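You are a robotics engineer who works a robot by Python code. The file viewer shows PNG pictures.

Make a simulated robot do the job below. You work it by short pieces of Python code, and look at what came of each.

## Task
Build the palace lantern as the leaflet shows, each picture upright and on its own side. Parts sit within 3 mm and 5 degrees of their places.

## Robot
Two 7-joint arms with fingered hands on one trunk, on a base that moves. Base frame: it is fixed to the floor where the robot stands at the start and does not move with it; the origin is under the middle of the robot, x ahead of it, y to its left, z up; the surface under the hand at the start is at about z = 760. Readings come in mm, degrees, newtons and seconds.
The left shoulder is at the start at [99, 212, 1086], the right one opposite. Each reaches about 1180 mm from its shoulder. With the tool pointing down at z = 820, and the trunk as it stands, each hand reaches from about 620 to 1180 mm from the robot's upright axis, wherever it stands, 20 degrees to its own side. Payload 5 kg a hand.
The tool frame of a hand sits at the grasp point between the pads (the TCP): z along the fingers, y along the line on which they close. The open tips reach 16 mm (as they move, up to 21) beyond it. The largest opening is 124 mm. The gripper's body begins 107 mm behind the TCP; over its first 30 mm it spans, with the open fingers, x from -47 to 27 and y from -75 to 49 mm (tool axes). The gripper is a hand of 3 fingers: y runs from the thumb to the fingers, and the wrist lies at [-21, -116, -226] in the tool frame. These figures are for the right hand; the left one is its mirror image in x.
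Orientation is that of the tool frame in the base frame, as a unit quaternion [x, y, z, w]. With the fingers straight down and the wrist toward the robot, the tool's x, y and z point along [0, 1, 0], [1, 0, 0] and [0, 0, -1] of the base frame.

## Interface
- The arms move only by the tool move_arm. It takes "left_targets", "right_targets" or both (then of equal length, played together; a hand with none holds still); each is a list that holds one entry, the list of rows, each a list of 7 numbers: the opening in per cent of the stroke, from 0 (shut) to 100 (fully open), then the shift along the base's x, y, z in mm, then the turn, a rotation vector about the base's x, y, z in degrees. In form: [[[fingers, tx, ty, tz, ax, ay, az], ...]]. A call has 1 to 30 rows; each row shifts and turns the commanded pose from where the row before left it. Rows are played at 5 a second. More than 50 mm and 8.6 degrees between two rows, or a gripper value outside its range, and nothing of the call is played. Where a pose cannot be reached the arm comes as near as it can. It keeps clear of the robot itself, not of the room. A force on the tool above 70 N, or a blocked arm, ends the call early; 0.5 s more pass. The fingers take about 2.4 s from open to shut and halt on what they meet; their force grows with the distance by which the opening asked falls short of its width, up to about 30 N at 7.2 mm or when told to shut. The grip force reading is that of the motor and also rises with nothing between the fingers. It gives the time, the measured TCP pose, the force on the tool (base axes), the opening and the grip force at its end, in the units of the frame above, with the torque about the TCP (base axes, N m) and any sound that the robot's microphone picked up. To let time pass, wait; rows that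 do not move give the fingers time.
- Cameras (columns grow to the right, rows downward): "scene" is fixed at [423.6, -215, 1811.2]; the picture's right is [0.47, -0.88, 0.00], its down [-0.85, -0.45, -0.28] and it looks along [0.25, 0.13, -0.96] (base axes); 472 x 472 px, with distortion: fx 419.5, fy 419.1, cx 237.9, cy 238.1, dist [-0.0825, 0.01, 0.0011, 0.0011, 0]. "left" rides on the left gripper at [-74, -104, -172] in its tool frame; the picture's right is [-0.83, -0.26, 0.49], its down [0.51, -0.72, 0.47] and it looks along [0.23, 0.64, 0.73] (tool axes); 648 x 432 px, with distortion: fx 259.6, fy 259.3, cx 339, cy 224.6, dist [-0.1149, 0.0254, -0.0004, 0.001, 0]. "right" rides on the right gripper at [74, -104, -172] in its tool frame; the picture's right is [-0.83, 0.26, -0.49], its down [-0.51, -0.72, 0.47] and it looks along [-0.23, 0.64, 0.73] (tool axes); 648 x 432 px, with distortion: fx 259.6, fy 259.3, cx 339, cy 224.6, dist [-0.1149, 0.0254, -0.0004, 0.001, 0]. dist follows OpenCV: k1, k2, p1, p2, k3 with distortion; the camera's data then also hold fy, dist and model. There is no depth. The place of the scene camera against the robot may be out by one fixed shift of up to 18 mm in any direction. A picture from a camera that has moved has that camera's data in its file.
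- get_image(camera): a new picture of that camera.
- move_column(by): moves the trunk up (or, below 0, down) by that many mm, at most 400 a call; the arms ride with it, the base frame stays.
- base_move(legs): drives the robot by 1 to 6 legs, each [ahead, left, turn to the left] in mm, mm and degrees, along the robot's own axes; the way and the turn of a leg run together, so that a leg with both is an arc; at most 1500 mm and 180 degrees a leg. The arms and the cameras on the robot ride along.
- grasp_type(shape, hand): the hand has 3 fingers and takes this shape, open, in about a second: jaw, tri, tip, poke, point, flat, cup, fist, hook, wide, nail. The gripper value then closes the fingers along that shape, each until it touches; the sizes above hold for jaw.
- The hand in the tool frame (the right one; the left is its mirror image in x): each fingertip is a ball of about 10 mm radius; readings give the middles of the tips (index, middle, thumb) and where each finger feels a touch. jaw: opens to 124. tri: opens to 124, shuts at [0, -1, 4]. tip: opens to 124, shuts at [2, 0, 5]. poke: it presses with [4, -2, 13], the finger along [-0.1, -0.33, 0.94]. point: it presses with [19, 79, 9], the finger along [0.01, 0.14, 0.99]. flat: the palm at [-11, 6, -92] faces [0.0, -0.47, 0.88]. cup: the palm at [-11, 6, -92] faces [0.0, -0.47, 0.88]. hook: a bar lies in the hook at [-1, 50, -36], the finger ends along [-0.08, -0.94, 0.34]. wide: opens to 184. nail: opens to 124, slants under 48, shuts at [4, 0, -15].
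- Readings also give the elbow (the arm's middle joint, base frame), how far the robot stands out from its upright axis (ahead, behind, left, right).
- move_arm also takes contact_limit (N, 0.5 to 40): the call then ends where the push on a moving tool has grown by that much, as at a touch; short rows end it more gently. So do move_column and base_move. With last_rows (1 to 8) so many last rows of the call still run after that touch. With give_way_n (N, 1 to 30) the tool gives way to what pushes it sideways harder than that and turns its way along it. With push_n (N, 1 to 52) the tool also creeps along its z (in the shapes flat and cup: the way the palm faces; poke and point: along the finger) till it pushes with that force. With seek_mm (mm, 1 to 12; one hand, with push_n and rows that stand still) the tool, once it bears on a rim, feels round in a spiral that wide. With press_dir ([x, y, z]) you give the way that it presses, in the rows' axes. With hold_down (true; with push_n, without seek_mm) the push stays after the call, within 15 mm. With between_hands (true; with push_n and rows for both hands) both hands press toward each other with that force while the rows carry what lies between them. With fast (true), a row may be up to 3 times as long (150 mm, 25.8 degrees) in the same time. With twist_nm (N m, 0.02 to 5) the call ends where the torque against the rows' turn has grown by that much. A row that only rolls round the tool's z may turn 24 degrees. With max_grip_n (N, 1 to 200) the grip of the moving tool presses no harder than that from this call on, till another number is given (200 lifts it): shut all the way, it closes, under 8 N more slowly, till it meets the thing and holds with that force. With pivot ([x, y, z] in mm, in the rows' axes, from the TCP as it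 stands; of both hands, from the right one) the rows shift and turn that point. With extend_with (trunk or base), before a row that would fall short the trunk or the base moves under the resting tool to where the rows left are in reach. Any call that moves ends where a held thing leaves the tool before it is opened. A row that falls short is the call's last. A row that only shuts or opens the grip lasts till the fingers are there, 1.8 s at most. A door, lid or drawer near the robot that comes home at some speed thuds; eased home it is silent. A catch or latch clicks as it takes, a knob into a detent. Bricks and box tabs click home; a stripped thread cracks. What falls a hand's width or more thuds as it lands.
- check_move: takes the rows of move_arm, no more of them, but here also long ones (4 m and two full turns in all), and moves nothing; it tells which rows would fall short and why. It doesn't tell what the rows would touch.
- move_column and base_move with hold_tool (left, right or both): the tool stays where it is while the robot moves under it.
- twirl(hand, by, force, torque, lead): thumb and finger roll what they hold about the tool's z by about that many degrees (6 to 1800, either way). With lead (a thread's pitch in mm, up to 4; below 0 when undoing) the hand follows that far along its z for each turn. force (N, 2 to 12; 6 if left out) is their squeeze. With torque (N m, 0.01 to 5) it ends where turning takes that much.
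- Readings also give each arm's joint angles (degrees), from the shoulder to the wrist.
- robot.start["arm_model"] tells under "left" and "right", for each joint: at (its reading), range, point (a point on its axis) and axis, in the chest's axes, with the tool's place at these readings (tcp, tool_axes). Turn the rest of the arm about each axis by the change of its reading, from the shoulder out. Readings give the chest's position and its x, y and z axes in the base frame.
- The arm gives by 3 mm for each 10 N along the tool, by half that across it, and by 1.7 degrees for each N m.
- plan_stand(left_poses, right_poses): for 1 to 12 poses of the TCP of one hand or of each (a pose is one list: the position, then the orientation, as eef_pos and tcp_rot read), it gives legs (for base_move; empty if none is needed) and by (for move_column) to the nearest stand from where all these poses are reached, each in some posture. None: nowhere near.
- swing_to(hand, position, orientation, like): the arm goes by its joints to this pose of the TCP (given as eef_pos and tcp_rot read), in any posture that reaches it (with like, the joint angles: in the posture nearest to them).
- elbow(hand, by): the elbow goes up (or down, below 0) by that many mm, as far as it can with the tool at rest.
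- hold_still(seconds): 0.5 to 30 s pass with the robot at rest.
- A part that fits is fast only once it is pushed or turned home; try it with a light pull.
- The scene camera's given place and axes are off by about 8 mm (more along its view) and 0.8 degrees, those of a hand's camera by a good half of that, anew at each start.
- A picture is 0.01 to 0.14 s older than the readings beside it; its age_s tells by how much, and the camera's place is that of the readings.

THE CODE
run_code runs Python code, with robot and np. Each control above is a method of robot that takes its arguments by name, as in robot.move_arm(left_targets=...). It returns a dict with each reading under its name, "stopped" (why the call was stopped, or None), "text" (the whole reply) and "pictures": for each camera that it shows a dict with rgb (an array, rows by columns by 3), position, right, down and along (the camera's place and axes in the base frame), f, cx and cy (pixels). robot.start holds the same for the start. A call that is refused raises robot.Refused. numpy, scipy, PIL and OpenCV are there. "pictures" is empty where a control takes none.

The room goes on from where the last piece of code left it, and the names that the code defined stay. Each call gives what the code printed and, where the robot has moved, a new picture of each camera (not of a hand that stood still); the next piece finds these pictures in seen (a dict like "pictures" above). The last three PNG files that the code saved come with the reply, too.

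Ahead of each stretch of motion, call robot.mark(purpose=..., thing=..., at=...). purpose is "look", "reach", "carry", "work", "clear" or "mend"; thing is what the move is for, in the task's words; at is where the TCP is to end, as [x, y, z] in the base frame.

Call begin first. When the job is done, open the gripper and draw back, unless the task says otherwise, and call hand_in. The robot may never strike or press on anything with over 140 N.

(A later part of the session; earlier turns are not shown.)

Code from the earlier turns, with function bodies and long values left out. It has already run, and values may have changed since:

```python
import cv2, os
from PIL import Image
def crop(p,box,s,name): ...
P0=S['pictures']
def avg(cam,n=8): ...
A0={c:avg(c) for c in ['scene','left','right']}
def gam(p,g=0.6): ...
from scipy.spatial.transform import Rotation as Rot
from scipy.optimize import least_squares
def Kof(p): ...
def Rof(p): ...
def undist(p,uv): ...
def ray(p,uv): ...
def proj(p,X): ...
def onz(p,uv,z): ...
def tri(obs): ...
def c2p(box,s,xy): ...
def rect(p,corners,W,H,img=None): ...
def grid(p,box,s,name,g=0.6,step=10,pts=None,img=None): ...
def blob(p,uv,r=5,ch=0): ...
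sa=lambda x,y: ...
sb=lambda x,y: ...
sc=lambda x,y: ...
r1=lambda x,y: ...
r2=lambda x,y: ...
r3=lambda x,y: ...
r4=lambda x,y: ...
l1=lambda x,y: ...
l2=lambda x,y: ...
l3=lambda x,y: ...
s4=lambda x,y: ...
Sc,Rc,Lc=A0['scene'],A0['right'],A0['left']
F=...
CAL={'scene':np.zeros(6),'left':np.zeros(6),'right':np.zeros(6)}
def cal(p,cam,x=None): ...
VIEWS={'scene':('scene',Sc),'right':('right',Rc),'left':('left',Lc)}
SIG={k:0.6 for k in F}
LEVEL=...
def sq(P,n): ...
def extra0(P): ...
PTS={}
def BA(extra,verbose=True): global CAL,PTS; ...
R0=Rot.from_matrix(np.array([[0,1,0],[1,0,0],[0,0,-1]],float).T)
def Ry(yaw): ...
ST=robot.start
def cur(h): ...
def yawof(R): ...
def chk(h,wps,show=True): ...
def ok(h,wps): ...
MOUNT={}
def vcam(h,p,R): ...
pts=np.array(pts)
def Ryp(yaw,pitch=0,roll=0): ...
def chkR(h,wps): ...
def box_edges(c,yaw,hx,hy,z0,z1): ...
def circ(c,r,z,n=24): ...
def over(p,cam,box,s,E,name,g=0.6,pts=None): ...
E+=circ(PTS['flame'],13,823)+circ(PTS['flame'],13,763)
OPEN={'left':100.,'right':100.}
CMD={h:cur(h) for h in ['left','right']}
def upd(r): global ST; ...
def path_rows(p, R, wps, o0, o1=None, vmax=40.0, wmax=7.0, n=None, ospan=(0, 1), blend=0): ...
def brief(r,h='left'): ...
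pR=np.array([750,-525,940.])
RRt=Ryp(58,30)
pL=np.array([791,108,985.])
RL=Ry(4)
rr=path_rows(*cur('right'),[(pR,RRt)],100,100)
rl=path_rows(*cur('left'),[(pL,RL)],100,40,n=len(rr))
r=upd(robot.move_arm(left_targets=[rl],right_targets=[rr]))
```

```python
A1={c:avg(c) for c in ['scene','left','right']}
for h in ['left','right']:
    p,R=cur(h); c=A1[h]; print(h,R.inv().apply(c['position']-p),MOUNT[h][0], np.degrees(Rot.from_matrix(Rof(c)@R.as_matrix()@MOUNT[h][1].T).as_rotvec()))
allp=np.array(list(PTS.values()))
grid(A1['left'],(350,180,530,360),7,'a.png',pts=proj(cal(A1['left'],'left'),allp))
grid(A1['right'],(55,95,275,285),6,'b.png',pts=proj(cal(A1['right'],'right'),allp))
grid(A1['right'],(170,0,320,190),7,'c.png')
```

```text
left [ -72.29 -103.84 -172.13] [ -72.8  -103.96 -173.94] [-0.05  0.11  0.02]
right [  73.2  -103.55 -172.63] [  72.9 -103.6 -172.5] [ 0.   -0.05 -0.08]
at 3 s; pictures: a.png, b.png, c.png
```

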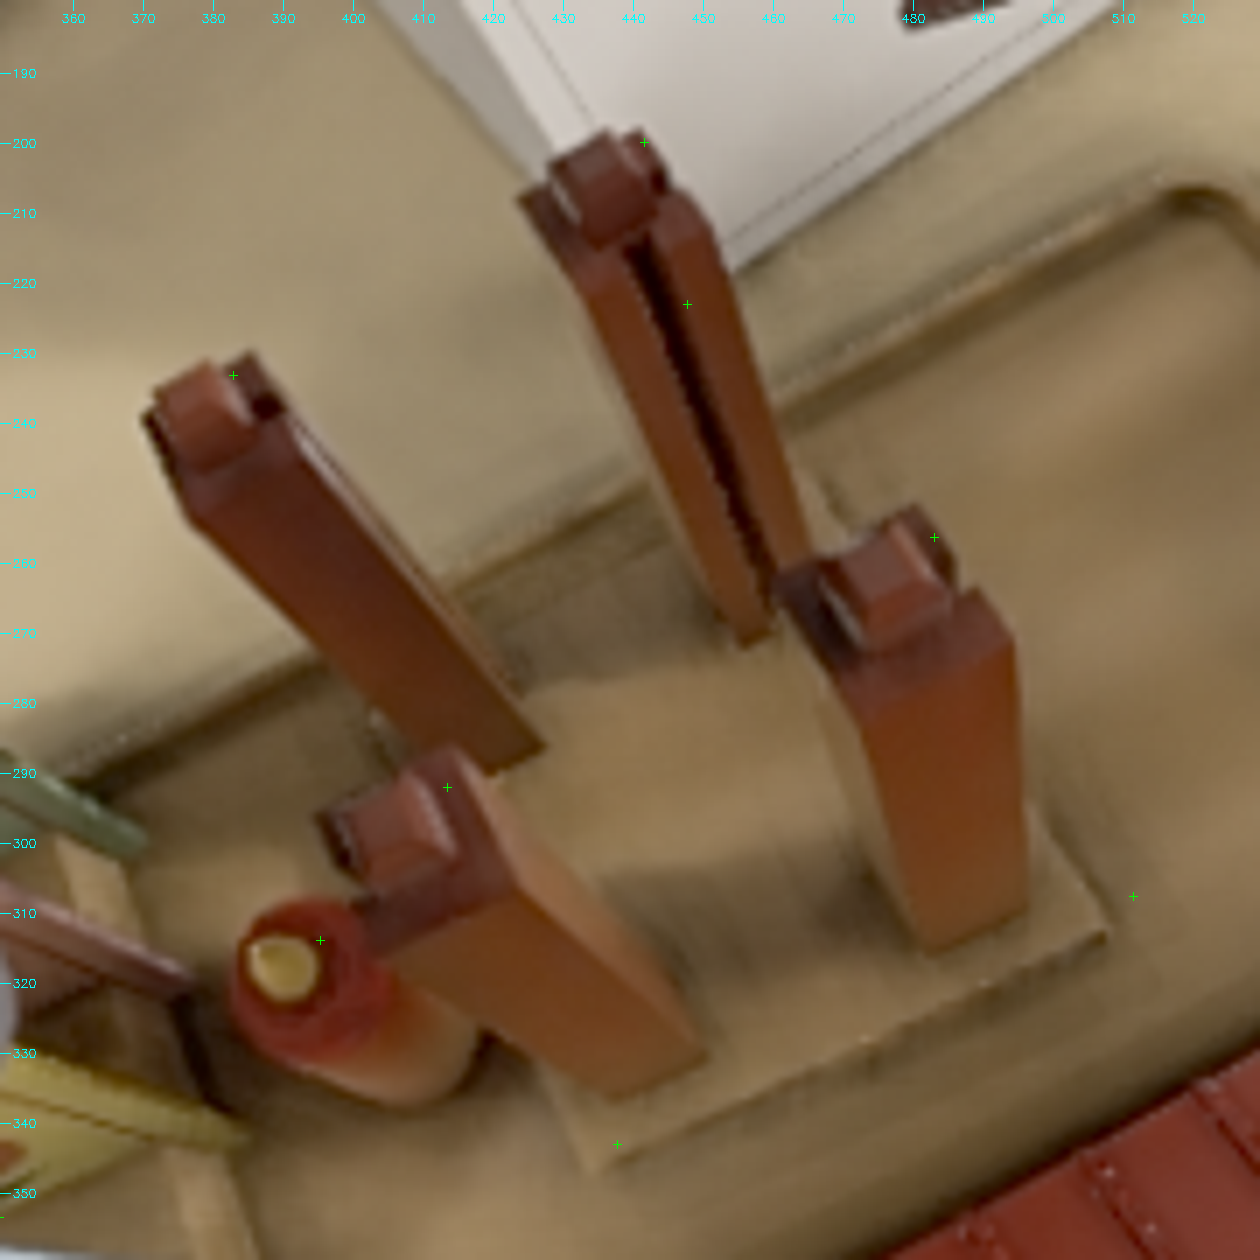

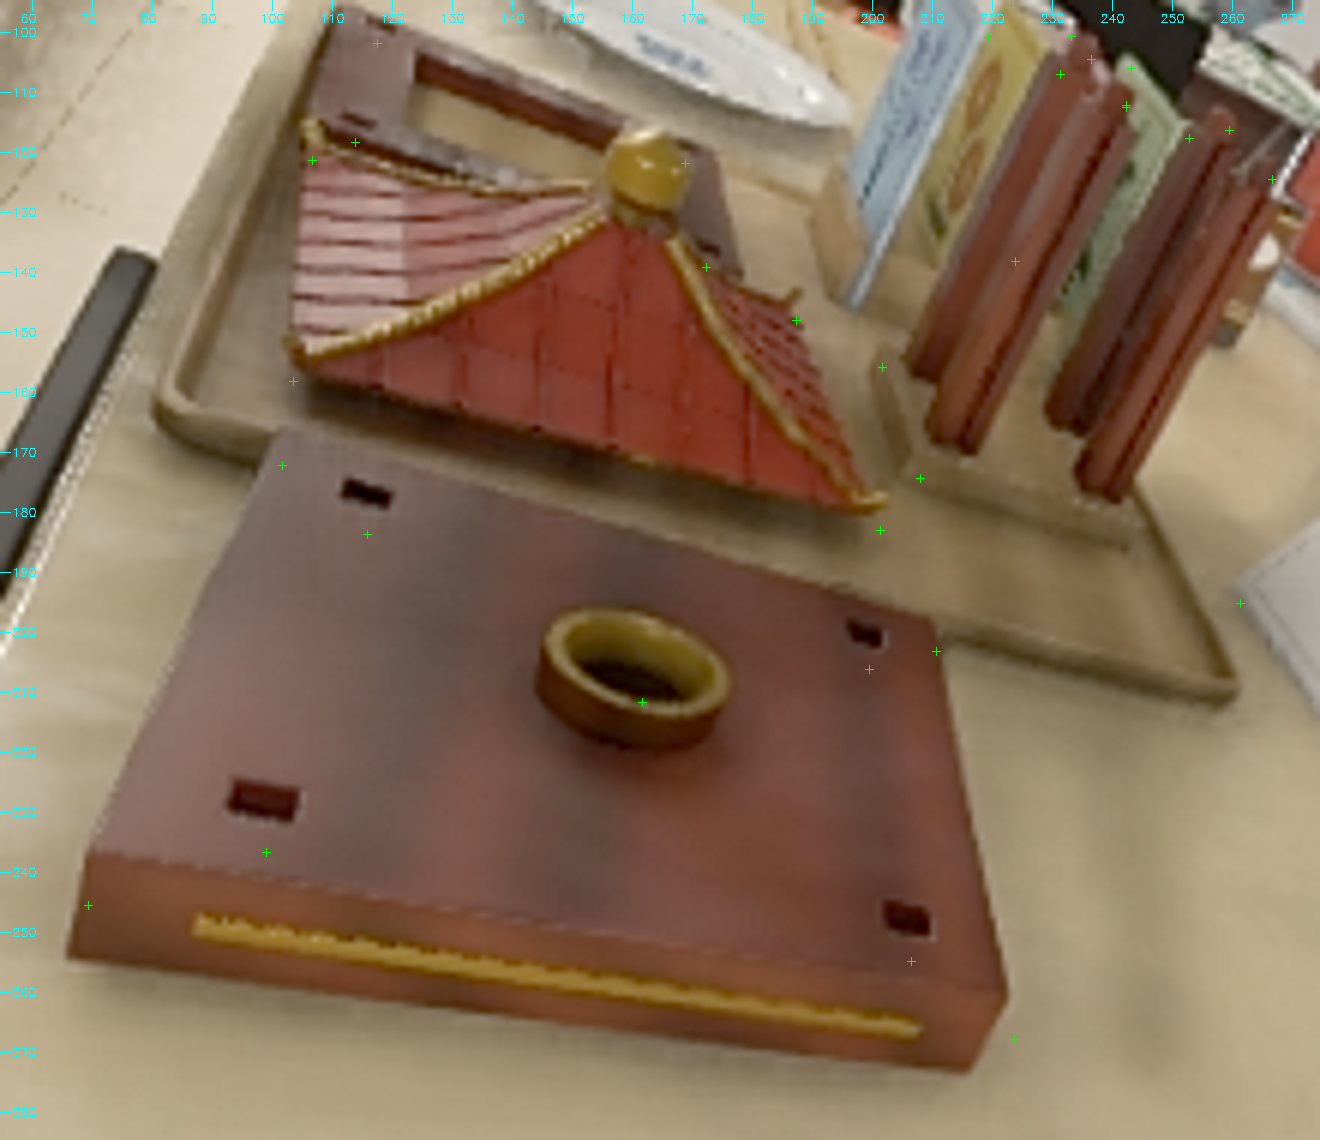

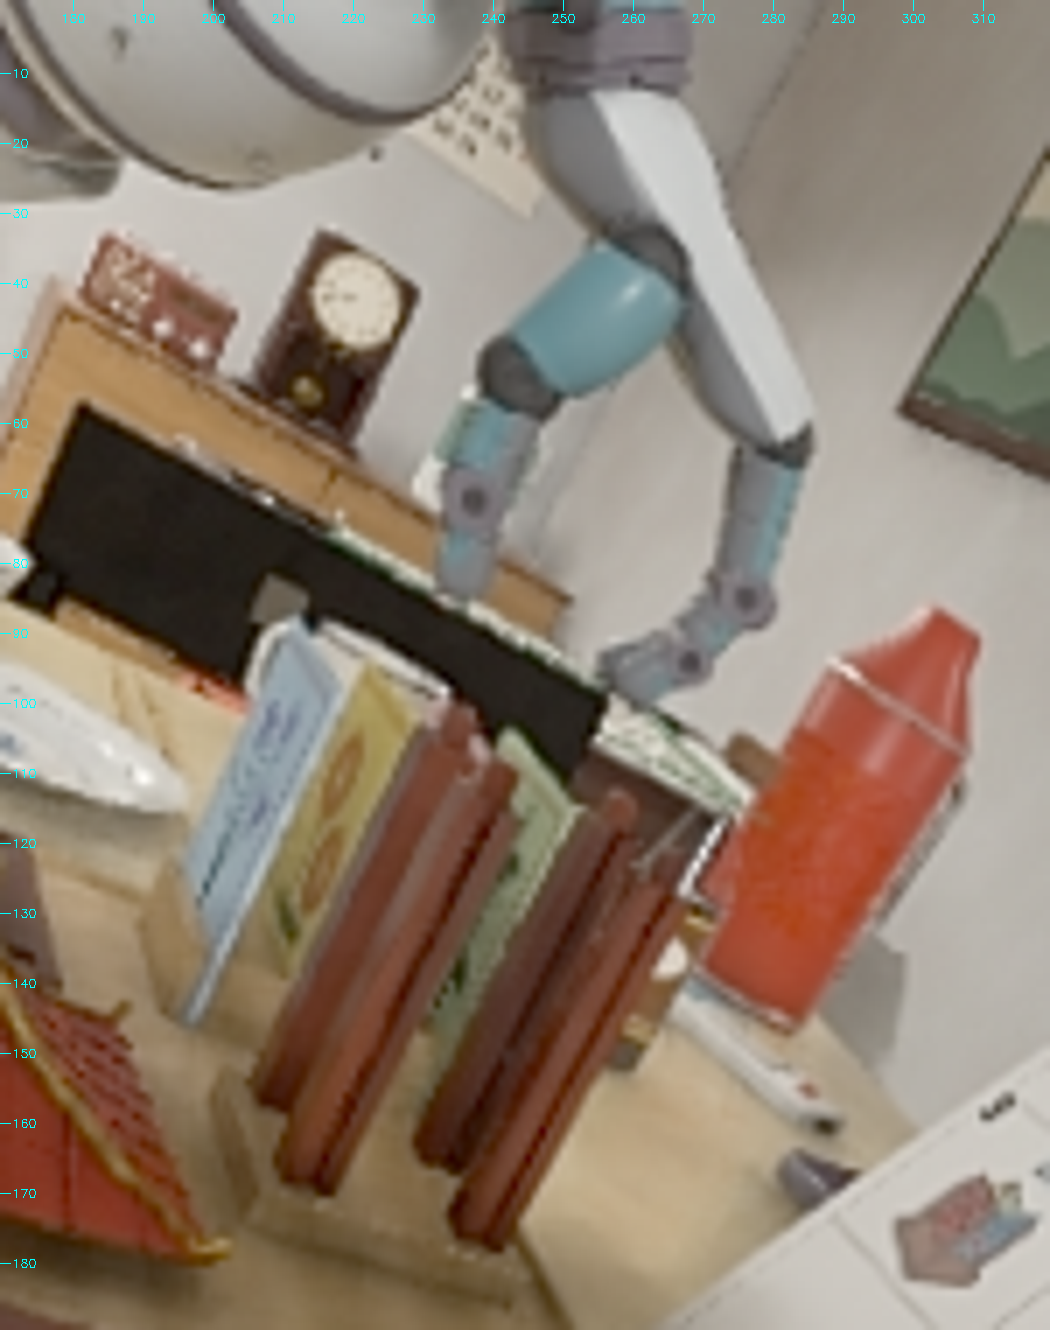

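```python
VIEWS['L1']=('left',A1['left']);VIEWS['R1']=('right',A1['right'])
a=lambda x,y:c2p((350,180),7,(x,y)); b=lambda x,y:c2p((55,95),6,(x,y)); c_=lambda x,y:c2p((170,0),7,(x,y))
for k,xy in dict(tBL=(195,397),tBR=(595,172),tFL=(390,830),tFR=(878,578),flame=(283,967),stFR=(1108,932),stFL=(592,1170),lfBL=(735,272)).items(): F[k]['L1']=a(*xy)
R1=A1['right']
for k,xy,rr_ in [('hFL',(366,493),7),('hBL',(865,634),6),('hFR',(263,800),9),('hBR',(907,918),7)]: F[k]['R1']=blob(R1,b(*xy),rr_)
for k,xy in dict(cFR=(89,848),cBR=(1009,992),cBL=(933,620),cFL=(277,432),ring=(636,661),fFR=(358,121),fBR=(704,247),rFR=(296,347),rBR=(876,503),rBL=(793,297),rFL=(311,130),lfBL=(1232,587)).items(): F[k]['R1']=b(*xy)
F['bTR']['R1']=c_(340,690); F['tBL']['R1']=c_(623,793); F['tFL']['R1']=c_(460,707); F['gTL']['R1']=c_(507,730); F['gTR']['R1']=c_(584,808); F['yTL']['R1']=c_(365,662)
for k in ['rFR','rBR','rBL','rFL']: SIG[k]=1.0
BA(extra0)
```

```text
cost 76.4482597357147 268 123
scene [-10.43   0.65  18.55  -0.8    1.04   0.28] [4.25 4.88 3.7  0.27 0.22 0.13]
left [12.9  -1.21  1.91 -0.58 -0.04  0.06] [1.82 2.08 2.14 0.26 0.23 0.14]
right [-1.2  -0.98 -6.41 -0.12  0.09  0.08] [2.1  1.47 1.91 0.14 0.12 0.12]
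hBL [ 715.2  -198.81  790.21] sd [0.9 1.3 2.2] {'scene': [0.1, -0.1], 'right': [-0.1, 0.0], 'R1': [0.2, 0.3]}
hBR [ 714.25 -328.69  789.92] sd [0.8 1.1 2.2] {'scene': [0.0, -0.1], 'right': [-0.0, 0.0], 'R1': [-0.1, -0.2]}
hFL [ 585.36 -197.83  790.19] sd [1.2 1.3 2.2] {'scene': [0.0, 0.1], 'right': [0.0, 0.0], 'R1': [-0.1, 0.0]}
hFR [ 584.38 -327.74  789.98] sd [1.2 1.2 2.2] {'scene': [-0.1, 0.2], 'right': [-0.0, -0.1], 'R1': [0.1, -0.1]}
cBL [ 738.26 -176.77  790.05] sd [0.9 1.4 2.2] {'scene': [-0.0, -0.1], 'right': [-0.2, 0.4], 'R1': [-0.2, -0.4]}
cBR [ 736.42 -351.75  790.14] sd [0.9 1.2 2.2] {'scene': [0.2, 0.0], 'right': [-0.0, 0.0], 'R1': [-0.2, 0.6]}
cFL [ 563.26 -174.95  789.93] sd [1.4 1.5 2.2] {'scene': [0.0, 0.3], 'right': [-0.0, -0.1], 'R1': [0.6, -1.0]}
cFR [ 561.43 -349.92  790.06] sd [1.3 1.3 2.2] {'scene': [0.5, -0.4], 'right': [0.0, -0.2], 'R1': [-0.2, 0.1]}
ring [ 649.78 -263.26  802.12] sd [1.  1.2 2.4] {'scene': [0.2, 0.1], 'right': [0.3, 0.1], 'R1': [0.4, 0.1]}
fBL [660.89 244.85 776.59] sd [1.6 2.4 2.4] {'scene': [-0.2, -0.0], 'left': [0.0, -0.1]}
fBR [672.28 115.48 776.58] sd [1.5 2.  2.3] {'scene': [0.0, -0.6], 'left': [0.0, 0.0], 'R1': [0.1, 0.1]}
rBL [707.82  84.12 781.56] sd [1.6 2.2 2.5] {'scene': [-0.1, -0.7], 'left': [0.7, 0.7], 'R1': [0.2, -0.1]}
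rBR [730.75 -89.33 781.56] sd [1.3 1.8 2.5] {'scene': [0.9, -1.0], 'right': [0.3, -0.1], 'R1': [0.1, 0.0]}
rFR [ 557.31 -112.27  781.58] sd [1.6 1.8 2.5] {'scene': [-0.3, 0.3], 'right': [-0.3, -0.6], 'R1': [-0.6, 0.3]}
flame [783.89 103.7  839.1 ] sd [1.5 2.3 2.7] {'scene': [-0.8, -0.6], 'left': [0.2, 0.3], 'L1': [0.3, -0.4]}
tBL [830.02  62.07 940.96] sd [1.4 2.1 2.3] {'scene': [-0.3, -1.1], 'left': [0.6, 0.1], 'right': [0.3, -0.2], 'L1': [-0.2, 0.4], 'R1': [0.1, 0.5]}
tBR [833.24   0.16 940.96] sd [1.4 2.  2.3] {'scene': [-0.4, -0.6], 'left': [-0.1, 0.4], 'right': [-0.3, -0.4], 'L1': [0.8, -0.4]}
tFL [763.99  57.39 941.04] sd [1.4 2.1 2.3] {'scene': [-0.7, -0.8], 'left': [-0.1, 1.0], 'L1': [0.7, -0.4], 'R1': [0.3, 0.6]}
tFR [768.11  -3.63 940.91] sd [1.4 2.  2.3] {'scene': [-0.3, -0.4], 'right': [-0.5, -0.5], 'L1': [0.5, -0.4]}
gTL [837.01 262.15 915.35] sd [1.7 2.4 2.3] {'scene': [0.6, 1.0], 'left': [-0.4, 0.1], 'R1': [0.4, -0.2]}
gTR [843.59 143.96 915.38] sd [1.6 2.2 2.3] {'scene': [0.1, 0.8], 'left': [-0.4, -0.4], 'R1': [-1.0, 0.3]}
pTL [802.31 259.8  915.34] sd [1.6 2.3 2.3] {'scene': [0.0, 0.5], 'left': [-0.2, -0.1]}
pTR [809.91 141.02 915.3 ] sd [1.5 2.2 2.3] {'scene': [-0.7, 0.6], 'left': [-0.1, -0.5]}
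yTL [769.12 257.16 915.29] sd [1.5 2.3 2.3] {'scene': [0.4, 0.2], 'left': [-0.1, 0.2], 'R1': [0.8, -0.9]}
yTR [776.67 138.54 915.33] sd [1.5 2.2 2.3] {'scene': [-0.3, 0.6], 'left': [-0.1, -0.3]}
bTL [735.3  254.76 915.34] sd [1.5 2.3 2.3] {'scene': [0.4, -0.4], 'left': [0.0, 0.2]}
bTR [742.29 136.46 915.34] sd [1.4 2.1 2.3] {'scene': [-0.4, 0.3], 'left': [0.1, 0.0], 'R1': [0.7, 0.3]}
stFR [752.4  -23.81 775.35] sd [1.6 2.1 2.9] {'scene': [-0.3, 0.3], 'right': [-1.0, 0.0], 'L1': [0.3, -1.0]}
stFL [745.87  77.3  775.39] sd [1.6 2.3 2.9] {'left': [-0.2, 0.2], 'right': [-0.3, 0.7], 'L1': [0.0, -0.6]}
lfBL [901.88 -22.45 774.74] sd [2.9 2.6 4.1] {'scene': [2.2, 1.9], 'right': [1.8, 0.5], 'L1': [-1.8, 2.5], 'R1': [1.0, -2.9]}
lfBR [ 969.15 -424.3   774.72] sd [3.  2.  4.2] {'scene': [-0.4, 0.2], 'right': [0.5, -0.2]}
lfTR [1123.77 -401.3  1023.98] sd [4.5 1.8 3.7] {'scene': [-0.1, -0.1], 'right': [0.1, 0.1]}
fFL [531.55 233.48 776.69] sd [1.9 2.3 2.4] {'scene': [0.1, 0.1]}
fFR [542.94 104.1  776.7 ] sd [1.8 2.  2.4] {'scene': [-0.1, -0.0], 'R1': [-0.3, 0.0]}
rFL [534.37  61.17 781.59] sd [1.9 2.1 2.5] {'scene': [0.1, -0.2], 'R1': [0.1, 0.5]}
at 3 s; pictures: none, as the robot has not moved
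```

```python
def sphere_outline(cam,c,r,n=40):
    d=c-cam['position'];D=np.linalg.norm(d);d/=D;u=np.cross(d,[0.3,0.5,0.8]);u/=np.linalg.norm(u);v=np.cross(d,u)
    t=np.linspace(0,2*np.pi,n+1);rr=r*np.sqrt(1-(r/D)**2);cc=c-d*r*r/D
    return cc+rr*(np.outer(np.cos(t),u)+np.outer(np.sin(t),v))
def tipsover(p,h,state,box,s,name):
    a=grid(p,box,s,name); P=np.array(state[h+'_eef_pos']);R=Rot.from_quat(state[h+'_tcp_rot'])
    for q,col in [(p,(255,0,0)),(cal(p,h),(0,255,0))]:
        for t in state[h+'_fingertips']:
            uv=(proj(q,sphere_outline(q,P+R.apply(t),10))-np.array(box[:2])+0.5)*s-0.5
            cv2.polylines(a,[np.round(uv*16).astype(np.int32)],False,col,1,cv2.LINE_AA,4)
    Image.fromarray(a).save(name)
ST1=dict(ST)
tipsover(A1['left'],'left',ST1,(240,170,400,360),6,'a.png')
tipsover(A0['left'],'left',robot.start,(230,160,400,410),5,'b.png')
tipsover(A1['right'],'right',ST1,(280,160,430,410),5,'c.png')
```

```text
at 3 s; pictures: a.png, b.png, c.png
```

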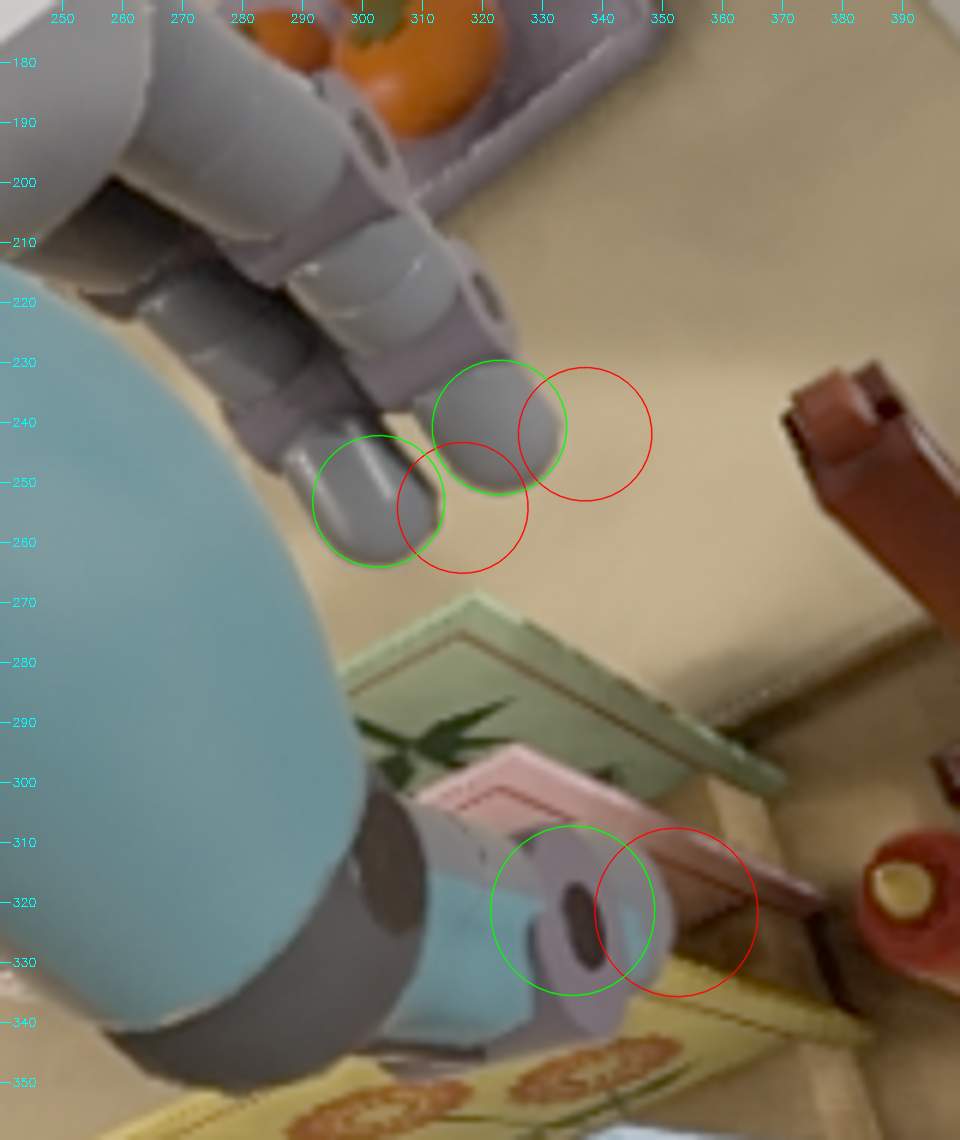

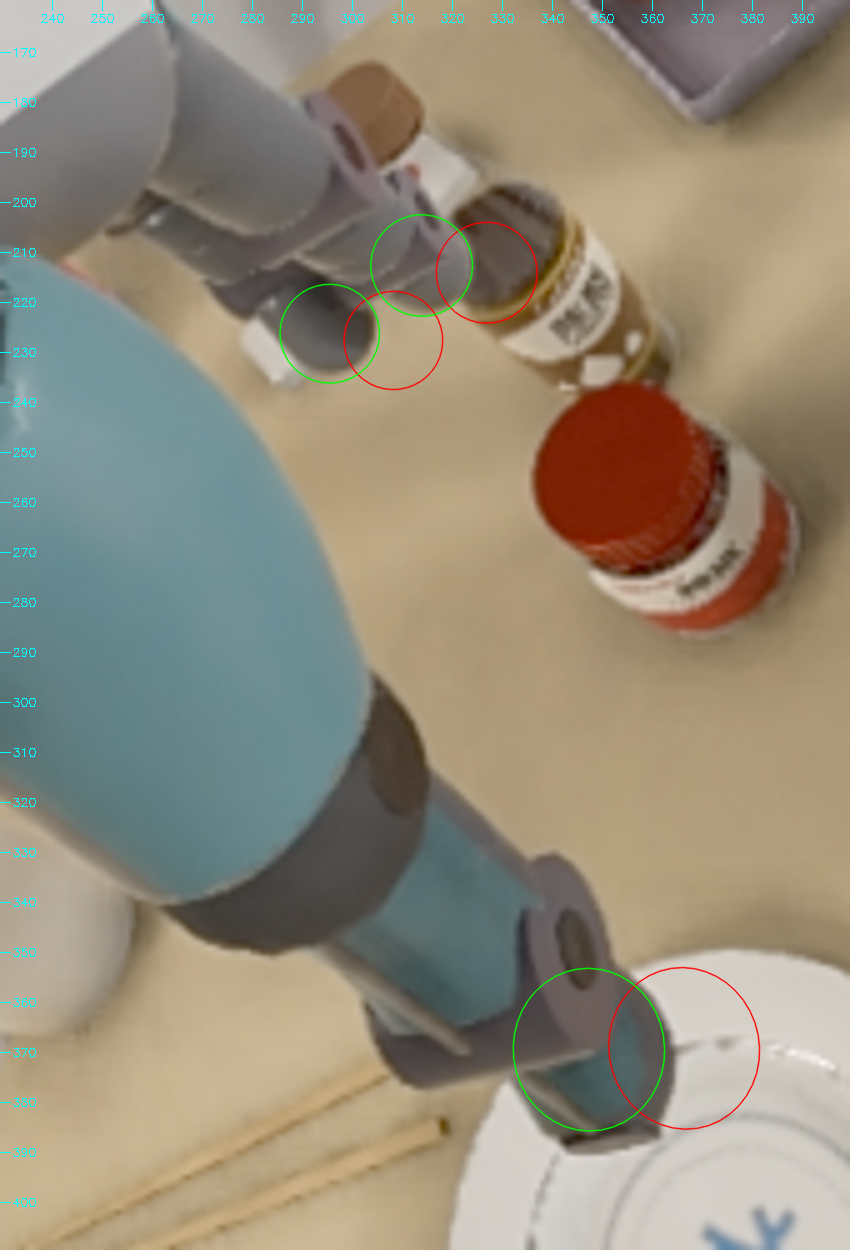

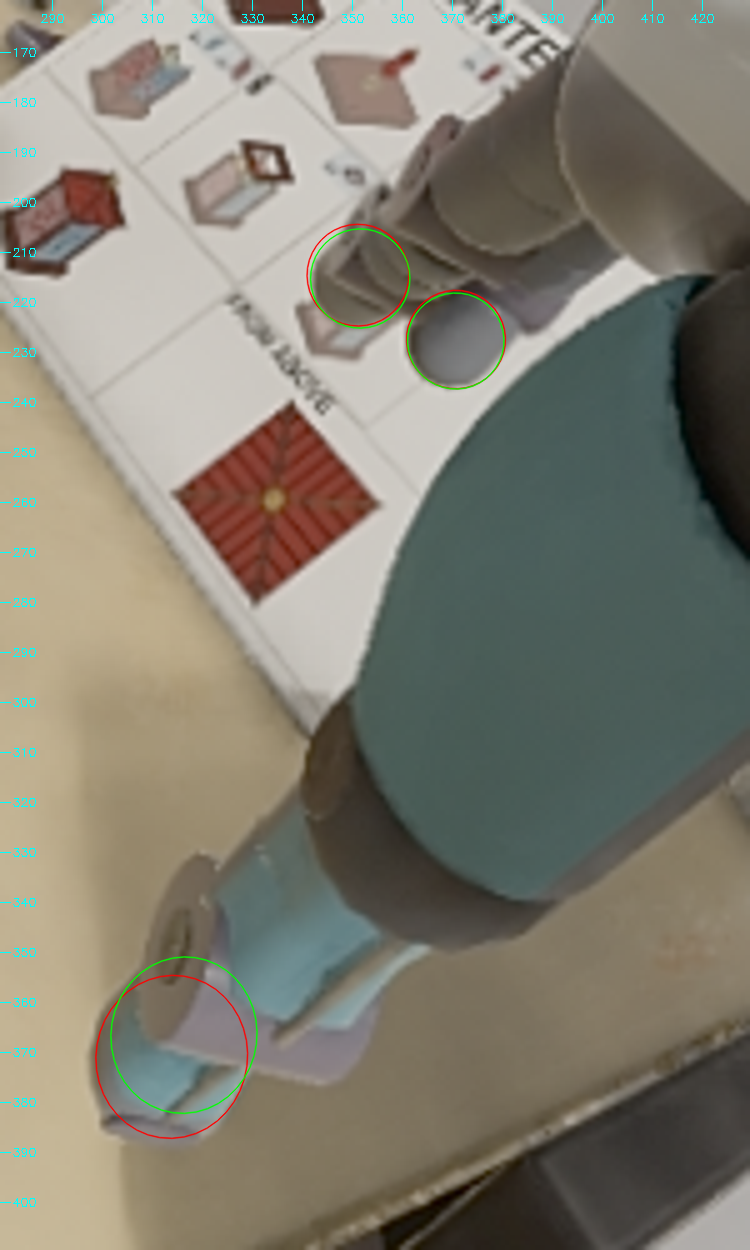

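```python
FIX=[]  # (view, world point, uv, sigma)
def addtip(view,h,state,i,uv,sig=0.7):
    P=np.array(state[h+'_eef_pos']);R=Rot.from_quat(state[h+'_tcp_rot']); FIX.append((view,P+R.apply(state[h+'_fingertips'][i]),np.array(uv),sig))
addtip('L1','left',ST1,0,c2p((240,170),6,(497,426)));addtip('L1','left',ST1,1,c2p((240,170),6,(376,501)))
addtip('left','left',robot.start,1,c2p((230,160),5,(329,329)),1.);addtip('left','left',robot.start,0,c2p((230,160),5,(421,266)),1.);addtip('left','left',robot.start,2,c2p((230,160),5,(596,1058)),2)
addtip('R1','right',ST1,1,c2p((280,160),5,(457,340)));addtip('R1','right',ST1,0,c2p((280,160),5,(361,275)));addtip('R1','right',ST1,2,c2p((280,160),5,(171,1058)),2)
VOFF={}
def vc(v,C=None,O=None):
    cam,p=VIEWS[v]; x=(CAL if C is None else C)[cam]+(VOFF if O is None else O).get(v,np.zeros(6)); return cal(p,cam,x)
def BA(extra,verbose=True):
    global CAL,PTS,VOFF
    names=list(F); X0=[]
    for k in names:
        if k in PTS: X0.append(PTS[k]); continue
        o=F[k]; vs=list(o)
        X0.append(tri([(vc(v),o[v]) for v in vs])[0] if len(o)>1 else onz(vc(vs[0]),o[vs[0]],780)[0])
    hv=[v for v in VIEWS if VIEWS[v][0]!='scene']; n0=18+6*len(hv)
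    x0=np.r_[CAL['scene'],CAL['left'],CAL['right'],np.ravel([VOFF.get(v,np.zeros(6)) for v in hv]),np.ravel(X0)]
    byv={v:[(i,k) for i,k in enumerate(names) if v in F[k]] for v in VIEWS}
    def res(x,det=False):
        C={'scene':x[:6],'left':x[6:12],'right':x[12:18]}; O=dict(zip(hv,x[18:n0].reshape(-1,6))); X=x[n0:].reshape(-1,3); P=dict(zip(names,X)); r=[];D={}
        cams={v:vc(v,C,O) for v in VIEWS}
        for v,l in byv.items():
            if not l: continue
            uv=proj(cams[v],X[[i for i,k in l]])
            e=uv-np.array([F[k][v] for i,k in l]); r+=list((e/np.array([SIG.get(k,0.5) for i,k in l])[:,None]).ravel())
            for (i,k),ee in zip(l,e): D[(k,v)]=ee
        for j,(v,Xw,uv,sg) in enumerate(FIX):
            e=proj(cams[v],Xw)[0]-uv; r+=list(e/sg); D[('fix',j)]=e
        r+=list(C['scene']/[12,12,14,.7,.7,.7])+list(C['left']/[7,7,7,.45,.45,.45])+list(C['right']/[5,5,5,.45,.45,.45])
        for v in hv: r+=list(O[v]/[.4,.4,.4,.06,.06,.06])
        r+=extra(P)
        return (D,P,C,O) if det else np.array(r)
    s=least_squares(res,x0,loss='soft_l1',f_scale=2)
    D,PTS,CAL,VOFF=res(s.x,True)
    cov=np.linalg.inv(s.jac.T@s.jac); sd=np.sqrt(np.diag(cov))
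    print('cost',s.cost,len(s.fun),len(x0))
    for i,c in enumerate(CAL): print(c,CAL[c],sd[6*i:6*i+6])
    print('fix',[D[('fix',j)].round(1).tolist() for j in range(len(FIX))]); print({v:o.round(2).tolist() for v,o in VOFF.items()})
    for i,k in enumerate(names):
        if verbose is True or (verbose and k in verbose): print(k,PTS[k],'sd',sd[n0+3*i:n0+3+3*i].round(1),{v:D[(k,v)].round(1).tolist() for v in F[k]})
for k in ['lfBL','lfBR','lfTR']: F.pop(k,None)
LEVEL=LEVEL[:-1]
def extra0(P):
    r=[]
    for g in LEVEL:
        z=np.array([P[k][2] for k in g]); r+=list((z-z.mean())/0.3)
    for n in [['hBL','hBR','hFR','hFL'],['cBL','cBR','cFR','cFL'],['fBL','fBR','fFR','fFL'],['rBL','rBR','rFR','rFL']]:
        r+=list(np.array(sq(P,n))/0.1)
    r.append((np.linalg.norm(P['hBL']-P['hBR'])-np.linalg.norm(P['fBL']-P['fBR']))/0.1)
    r+=list((P['ring'][:2]-(P['hBL'][:2]+P['hFR'][:2])/2)/0.1)
    return r
F['ctop']={'L1':a(310,980),'left':l3(348,1001)};SIG['ctop']=0.7
BA(extra0)
```

```text
cost 39.889245227686246 293 141
scene [-11.26   2.88  20.99  -0.62   1.08   0.21] [4.23 5.53 1.84 0.31 0.23 0.1 ]
left [12.1  -0.22  2.8  -0.36  0.17 -0.07] [1.15 1.07 1.65 0.24 0.23 0.14]
right [-0.62 -0.95 -3.59 -0.08 -0.12  0.15] [0.88 0.88 1.39 0.13 0.13 0.1 ]
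fix [[-0.1, 0.3], [-0.2, 0.1], [-0.1, 0.5], [0.0, -0.6], [-1.2, -1.9], [0.0, 0.1], [-0.1, 0.5], [2.0, -2.7]]
{'right': [-0.16, -0.08, -0.13, 0.02, -0.05, -0.0], 'left': [-0.14, 0.16, 0.04, -0.03, -0.01, 0.02], 'L1': [0.17, -0.16, -0.04, 0.02, 0.01, -0.02], 'R1': [0.15, 0.07, 0.1, -0.02, 0.05, 0.01]}
hBL [ 715.99 -197.82  790.11] sd [0.7 0.7 0.8] {'scene': [0.1, -0.1], 'right': [-0.1, 0.0], 'R1': [0.2, 0.3]}
hBR [ 715.23 -327.41  789.78] sd [0.8 0.7 0.7] {'scene': [-0.0, -0.1], 'right': [0.1, -0.0], 'R1': [-0.1, -0.2]}
hFL [ 586.45 -197.03  790.18] sd [0.8 0.7 0.8] {'scene': [0.0, 0.1], 'right': [0.0, 0.0], 'R1': [-0.1, 0.1]}
hFR [ 585.67 -326.63  789.94] sd [0.9 0.8 0.7] {'scene': [-0.1, 0.2], 'right': [-0.0, -0.1], 'R1': [0.0, -0.0]}
cBL [ 738.94 -175.82  789.98] sd [0.8 0.8 0.8] {'scene': [-0.1, -0.1], 'right': [-0.2, 0.4], 'R1': [-0.2, -0.4]}
cBR [ 737.34 -350.35  790.05] sd [0.9 0.8 0.8] {'scene': [0.1, 0.0], 'right': [0.1, -0.1], 'R1': [-0.2, 0.5]}
cFL [ 564.39 -174.23  789.87] sd [0.9 0.9 0.8] {'scene': [0.0, 0.3], 'right': [-0.0, -0.1], 'R1': [0.7, -0.8]}
cFR [ 562.8  -348.76  790.  ] sd [1.  0.9 0.8] {'scene': [0.5, -0.5], 'right': [0.0, -0.1], 'R1': [-0.2, 0.1]}
ring [ 650.82 -262.22  802.01] sd [0.8 0.7 1.2] {'scene': [0.2, 0.1], 'right': [0.3, 0.1], 'R1': [0.4, 0.1]}
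fBL [661.39 244.4  777.08] sd [1.1 0.9 1.3] {'scene': [-0.1, 0.0], 'left': [0.1, -0.1]}
fBR [672.59 115.31 777.06] sd [1.  0.8 1.3] {'scene': [0.1, -0.4], 'left': [-0.0, 0.1], 'R1': [0.2, 0.0]}
rBL [708.01  84.01 782.04] sd [1.2 1.2 1.5] {'scene': [-0.1, -0.5], 'left': [0.5, 0.8], 'R1': [0.2, -0.1]}
rBR [731.08 -88.78 782.03] sd [1.  1.1 1.5] {'scene': [0.9, -0.8], 'right': [0.4, 0.0], 'R1': [0.2, -0.2]}
rFR [ 558.28 -111.85  782.05] sd [1.1 1.2 1.5] {'scene': [-0.3, 0.3], 'right': [-0.3, -0.5], 'R1': [-0.6, 0.2]}
flame [784.5  103.08 838.72] sd [1.1 0.9 1.8] {'scene': [-0.3, -0.4], 'left': [0.1, 0.2], 'L1': [0.2, -0.2]}
tBL [830.12  61.91 941.18] sd [1.1 0.9 1.1] {'scene': [-0.1, -1.0], 'left': [0.6, 0.0], 'right': [0.4, -0.0], 'L1': [-0.4, 0.5], 'R1': [0.2, 0.3]}
tBR [833.31  -0.04 941.2 ] sd [1.1 1.  1.1] {'scene': [-0.0, -0.6], 'left': [-0.2, 0.6], 'right': [-0.2, -0.3], 'L1': [0.8, -0.3]}
tFL [764.22  57.25 941.23] sd [1.  0.9 1.1] {'scene': [-0.5, -0.8], 'left': [-0.0, 0.8], 'L1': [0.6, -0.2], 'R1': [0.4, 0.4]}
tFR [768.41  -3.66 941.12] sd [1.1 1.  1.1] {'scene': [-0.1, -0.5], 'right': [-0.6, -0.4], 'L1': [0.4, -0.4]}
gTL [837.02 262.1  915.36] sd [1.3 1.  1.3] {'scene': [0.7, 1.0], 'left': [-0.4, 0.2], 'R1': [0.5, -0.3]}
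gTR [843.71 143.95 915.4 ] sd [1.3 1.  1.3] {'scene': [0.3, 0.9], 'left': [-0.5, -0.3], 'R1': [-0.8, 0.2]}
pTL [802.38 259.81 915.36] sd [1.2 1.  1.3] {'scene': [0.1, 0.5], 'left': [-0.2, -0.1]}
pTR [810.03 141.04 915.32] sd [1.2 1.  1.3] {'scene': [-0.5, 0.6], 'left': [-0.1, -0.4]}
yTL [769.24 257.21 915.3 ] sd [1.1 0.9 1.3] {'scene': [0.4, 0.2], 'left': [-0.1, 0.2], 'R1': [0.9, -1.0]}
yTR [776.79 138.62 915.35] sd [1.1 1.  1.3] {'scene': [-0.2, 0.6], 'left': [-0.1, -0.2]}
bTL [735.49 254.86 915.35] sd [1.1 0.9 1.3] {'scene': [0.4, -0.5], 'left': [0.1, 0.3]}
bTR [742.45 136.57 915.34] sd [1.  1.  1.3] {'scene': [-0.4, 0.3], 'left': [0.1, 0.0], 'R1': [0.7, 0.1]}
stFR [752.6  -24.15 777.15] sd [1.3 1.2 2.1] {'scene': [-0.0, 0.4], 'right': [-0.7, -0.0], 'L1': [0.1, -0.7]}
stFL [746.04  76.83 777.18] sd [1.2 1.2 2. ] {'left': [0.0, -0.2], 'right': [0.0, 0.7], 'L1': [-0.5, -0.0]}
fFL [532.34 233.21 777.14] sd [1.1 1.  1.3] {'scene': [0.1, 0.0]}
fFR [543.54 104.11 777.17] sd [1.  0.9 1.3] {'scene': [-0.2, 0.0], 'R1': [-0.3, 0.0]}
rFL [535.21  60.94 782.06] sd [1.3 1.2 1.5] {'scene': [0.1, -0.1], 'R1': [0.2, 0.5]}
ctop [784.53 102.93 826.03] sd [1.2 1.  2.2] {'L1': [-0.1, -0.3], 'left': [0.2, 0.3]}
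at 3 s; pictures: none, as the robot has not moved
```

```python
MLOG=[]
def logm(r,h='left'):
    if h in r.get('pictures',{}):
        p,R=cur(h); c=r['pictures'][h]; m=R.inv().apply(c['position']-p); MLOG.append((h,m,Rof(c)@R.as_matrix())); return m
def go(wps,o1=None,h='left',vmax=40.,wmax=7.,n=None,ospan=(0,1),blend=0,tail=0,check=True,quiet=False,**kw):
    o1=OPEN[h] if o1 is None else o1
    rows=path_rows(*CMD[h],wps,OPEN[h],o1,vmax,wmax,n,ospan,blend)+[[float(o1),0,0,0,0,0,0]]*tail
    assert len(rows)<=30,len(rows)
    if check:
        t=robot.check_move(**{h+'_targets':[rows]})['text']
        assert 'every row is in reach' in t,t
    r=upd(robot.move_arm(**{h+'_targets':[rows]},**kw)); OPEN[h]=o1
    if r['stopped'] or kw.get('push_n') or kw.get('give_way_n'): CMD[h]=cur(h)
    else: CMD[h]=(np.array(wps[-1][0],float),wps[-1][1])
    m=logm(r,h)
    if not quiet: brief(r,h); print('    cmd',CMD[h][0],'mount',m)
    return r
robot.mark(purpose='reach',thing='candle',at=[784.5,102,819])
r=go([((784.5,102,950),Ry(4)),((784.5,102,900),Ry(4))],vmax=25,blend=0.5)
A2={c:avg(c,4) for c in ['left','right','scene']}
E=circ(PTS['ctop'],14.5,826)+circ(PTS['ctop'],14.5,768)
for k in ['tBL','tBR','tFL','tFR']:
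    E+=box_edges(PTS[k],4,9,9,777,931)
over(A2['left'],'left',(200,100,560,400),3.5,E,'a.png');
```

```text
left t 4.2 stop: None pos [784.3 101.4 902.1] yaw 3.81 zaxis [-0.17  0.16] F [0.7, -0.4, -0.4] T [-0.02, -0.01, 0.0] w 49.3 g 0.0
    left joints allow a turn about the tool's z of : [220.0, -110.0]
    tips [[-8.7, 34.8, 4.1], [15.2, 33.8, 4.7], [0.3, -35.8, 2.2]] elbow [476.5, 464.3, 939.2] J [101.7, 35.6, -53.7, 111.3, 42.9, -100.2, 58.9]
    cmd [784.5 102.  900. ] mount None
at 4 s; pictures: scene, left, a.png
```

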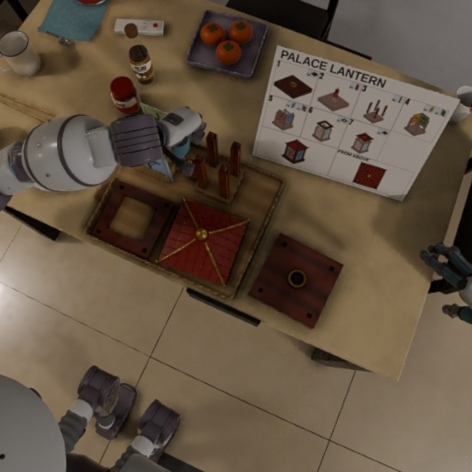

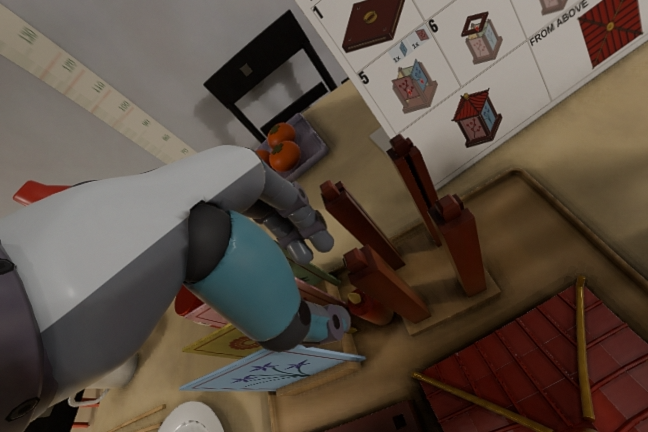

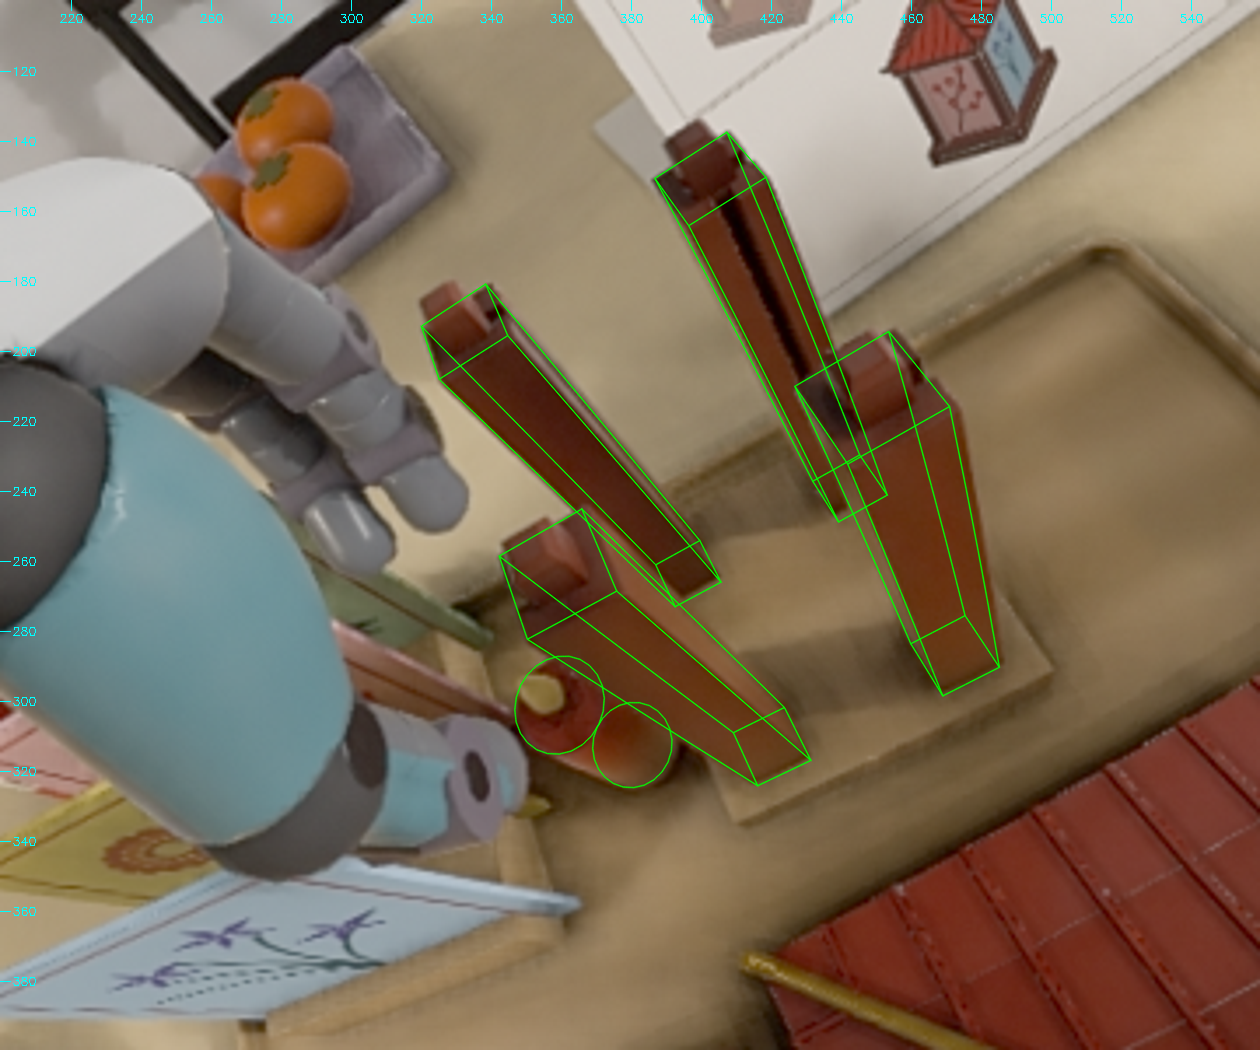

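```python
def logm(r,h='left'):
    c=robot.get_image(camera=h)['pictures'][h]
    p,R=cur(h); m=R.inv().apply(c['position']-p); MLOG.append((h,m,Rof(c)@R.as_matrix())); return m
print(logm(r))
r=go([((784.5,102,819),Ry(4))],vmax=10,contact_limit=2.5)
```

```text
[ -72.81 -103.47 -172.23]
left t 7.9 stop: None pos [784.9 101.7 821.3] yaw 3.81 zaxis [-0.17  0.16] F [0.9, 0.1, -0.5] T [-0.01, -0.01, 0.03] w 49.3 g 0.0
    left joints allow a turn about the tool's z of : [230.0, -110.0]
    tips [[-8.7, 34.8, 4.1], [15.2, 33.8, 4.7], [0.3, -35.8, 2.2]] elbow [454.5, 478.2, 900.6] J [95.7, 36.8, -56.4, 111.5, 37.6, -94.4, 60.1]
    cmd [784.5 102.  819. ] mount [ -71.61 -103.39 -173.23]
at 8 s; pictures: scene, left
```

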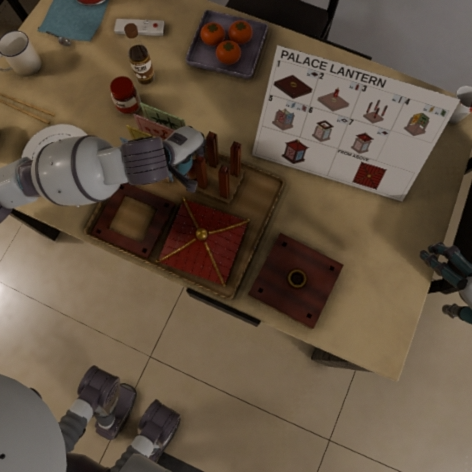

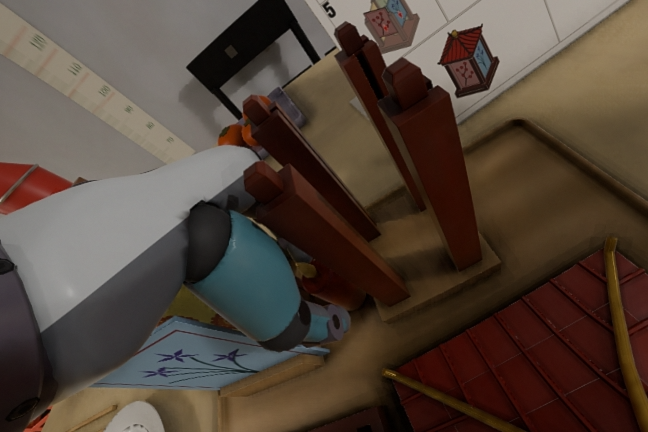

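```python
A3={c:avg(c,6) for c in ['left']}
def grip(o,h='left',n=1,**kw):
    r=upd(robot.move_arm(**{h+'_targets':[[[float(o),0,0,0,0,0,0]]*n]},**kw)); OPEN[h]=o; brief(r,h); return r
r=grip(0,n=2,max_grip_n=10)
print(r['text'])
E=[]
for k in ['tBL','tBR','tFL','tFR']:
    E+=box_edges(PTS[k],4,9,9,777,931)
over(A3['left'],'left',(230,10,510,330),3.8,E,'a.png');
```

```text
left t 9.8 stop: None pos [784.7 101.8 821.5] yaw 3.97 zaxis [-0.25  0.23] F [0.1, -0.2, 1.1] T [0.01, -0.01, 0.01] w 22.3 g 5.6
    left_mean force : [0.2, -0.1, 0.11]
    left_touch : [[-5.3, 13.0, 5.0], [8.7, 11.3, 5.0], [-1.7, -14.6, 3.5]]
    right_mean force : [-0.04, 0.04, -0.29]
    left joints allow a turn about the tool's z of : [230.0, -110.0]
    tips [[-8.8, 20.2, 5.0], [15.1, 16.6, 5.1], [0.1, -23.9, 4.4]] elbow [454.5, 478.2, 900.6] J [95.7, 36.8, -56.4, 111.5, 37.6, -94.4, 60.1]
time_s: 9.8
left_eef_pos: [784.7, 101.8, 821.5]
left_tcp_rot: [0.682, 0.731, 0.0, -0.003]
left_wrist_force: [0.1, -0.2, 1.1]
left_mean force: [0.2, -0.1, 0.11]
left_ft_torque: [0.01, -0.01, 0.01]
left_width: 22.3
left_grip_force: 5.6
left_shape: jaw
left_fingertips: [[-8.8, 20.2, 5.0], [15.1, 16.6, 5.1], [0.1, -23.9, 4.4]]
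left_touch: [[-5.3, 13.0, 5.0], [8.7, 11.3, 5.0], [-1.7, -14.6, 3.5]]
left_joint angles: [95.7, 36.8, -56.4, 111.5, 37.6, -94.4, 60.1]
left_elbow: [454.5, 478.2, 900.6]
right_eef_pos: [750.6, -525.5, 939.6]
right_tcp_rot: [0.266, 0.929, 0.248, 0.07]
right_wrist_force: [-0.4, -0.1, -0.6]
right_mean force: [-0.04, 0.04, -0.29]
right_ft_torque: [0.01, 0.02, 0.02]
right_width: 123.6
right_grip_force: 0.0
right_shape: jaw
right_fingertips: [[8.9, 70.5, 3.2], [-16.3, 71.8, 5.2], [-0.3, -71.6, 1.8]]
right_joint angles: [-26.4, 101.5, 55.1, 79.6, 163.8, -58.9, -83.8]
right_elbow: [218.7, -675.5, 1124.1]
left joints allow a turn about the tool's z of: [230.0, -110.0]
trunk travel left (down, up): [-275.0, 288.0]
robot x, y, heading: [-1.6, 1.4, -0.1]
stands out: [851.0, 297.0, 566.0, 810.0]
chest position: [82.6, -0.9, 1098.5]
chest axes: [[0.8076, 0.0, -0.5898], [0.0, 1.0, 0.0], [0.5898, 0.0, 0.8076]]
at 10 s; pictures: scene, left, a.png
```

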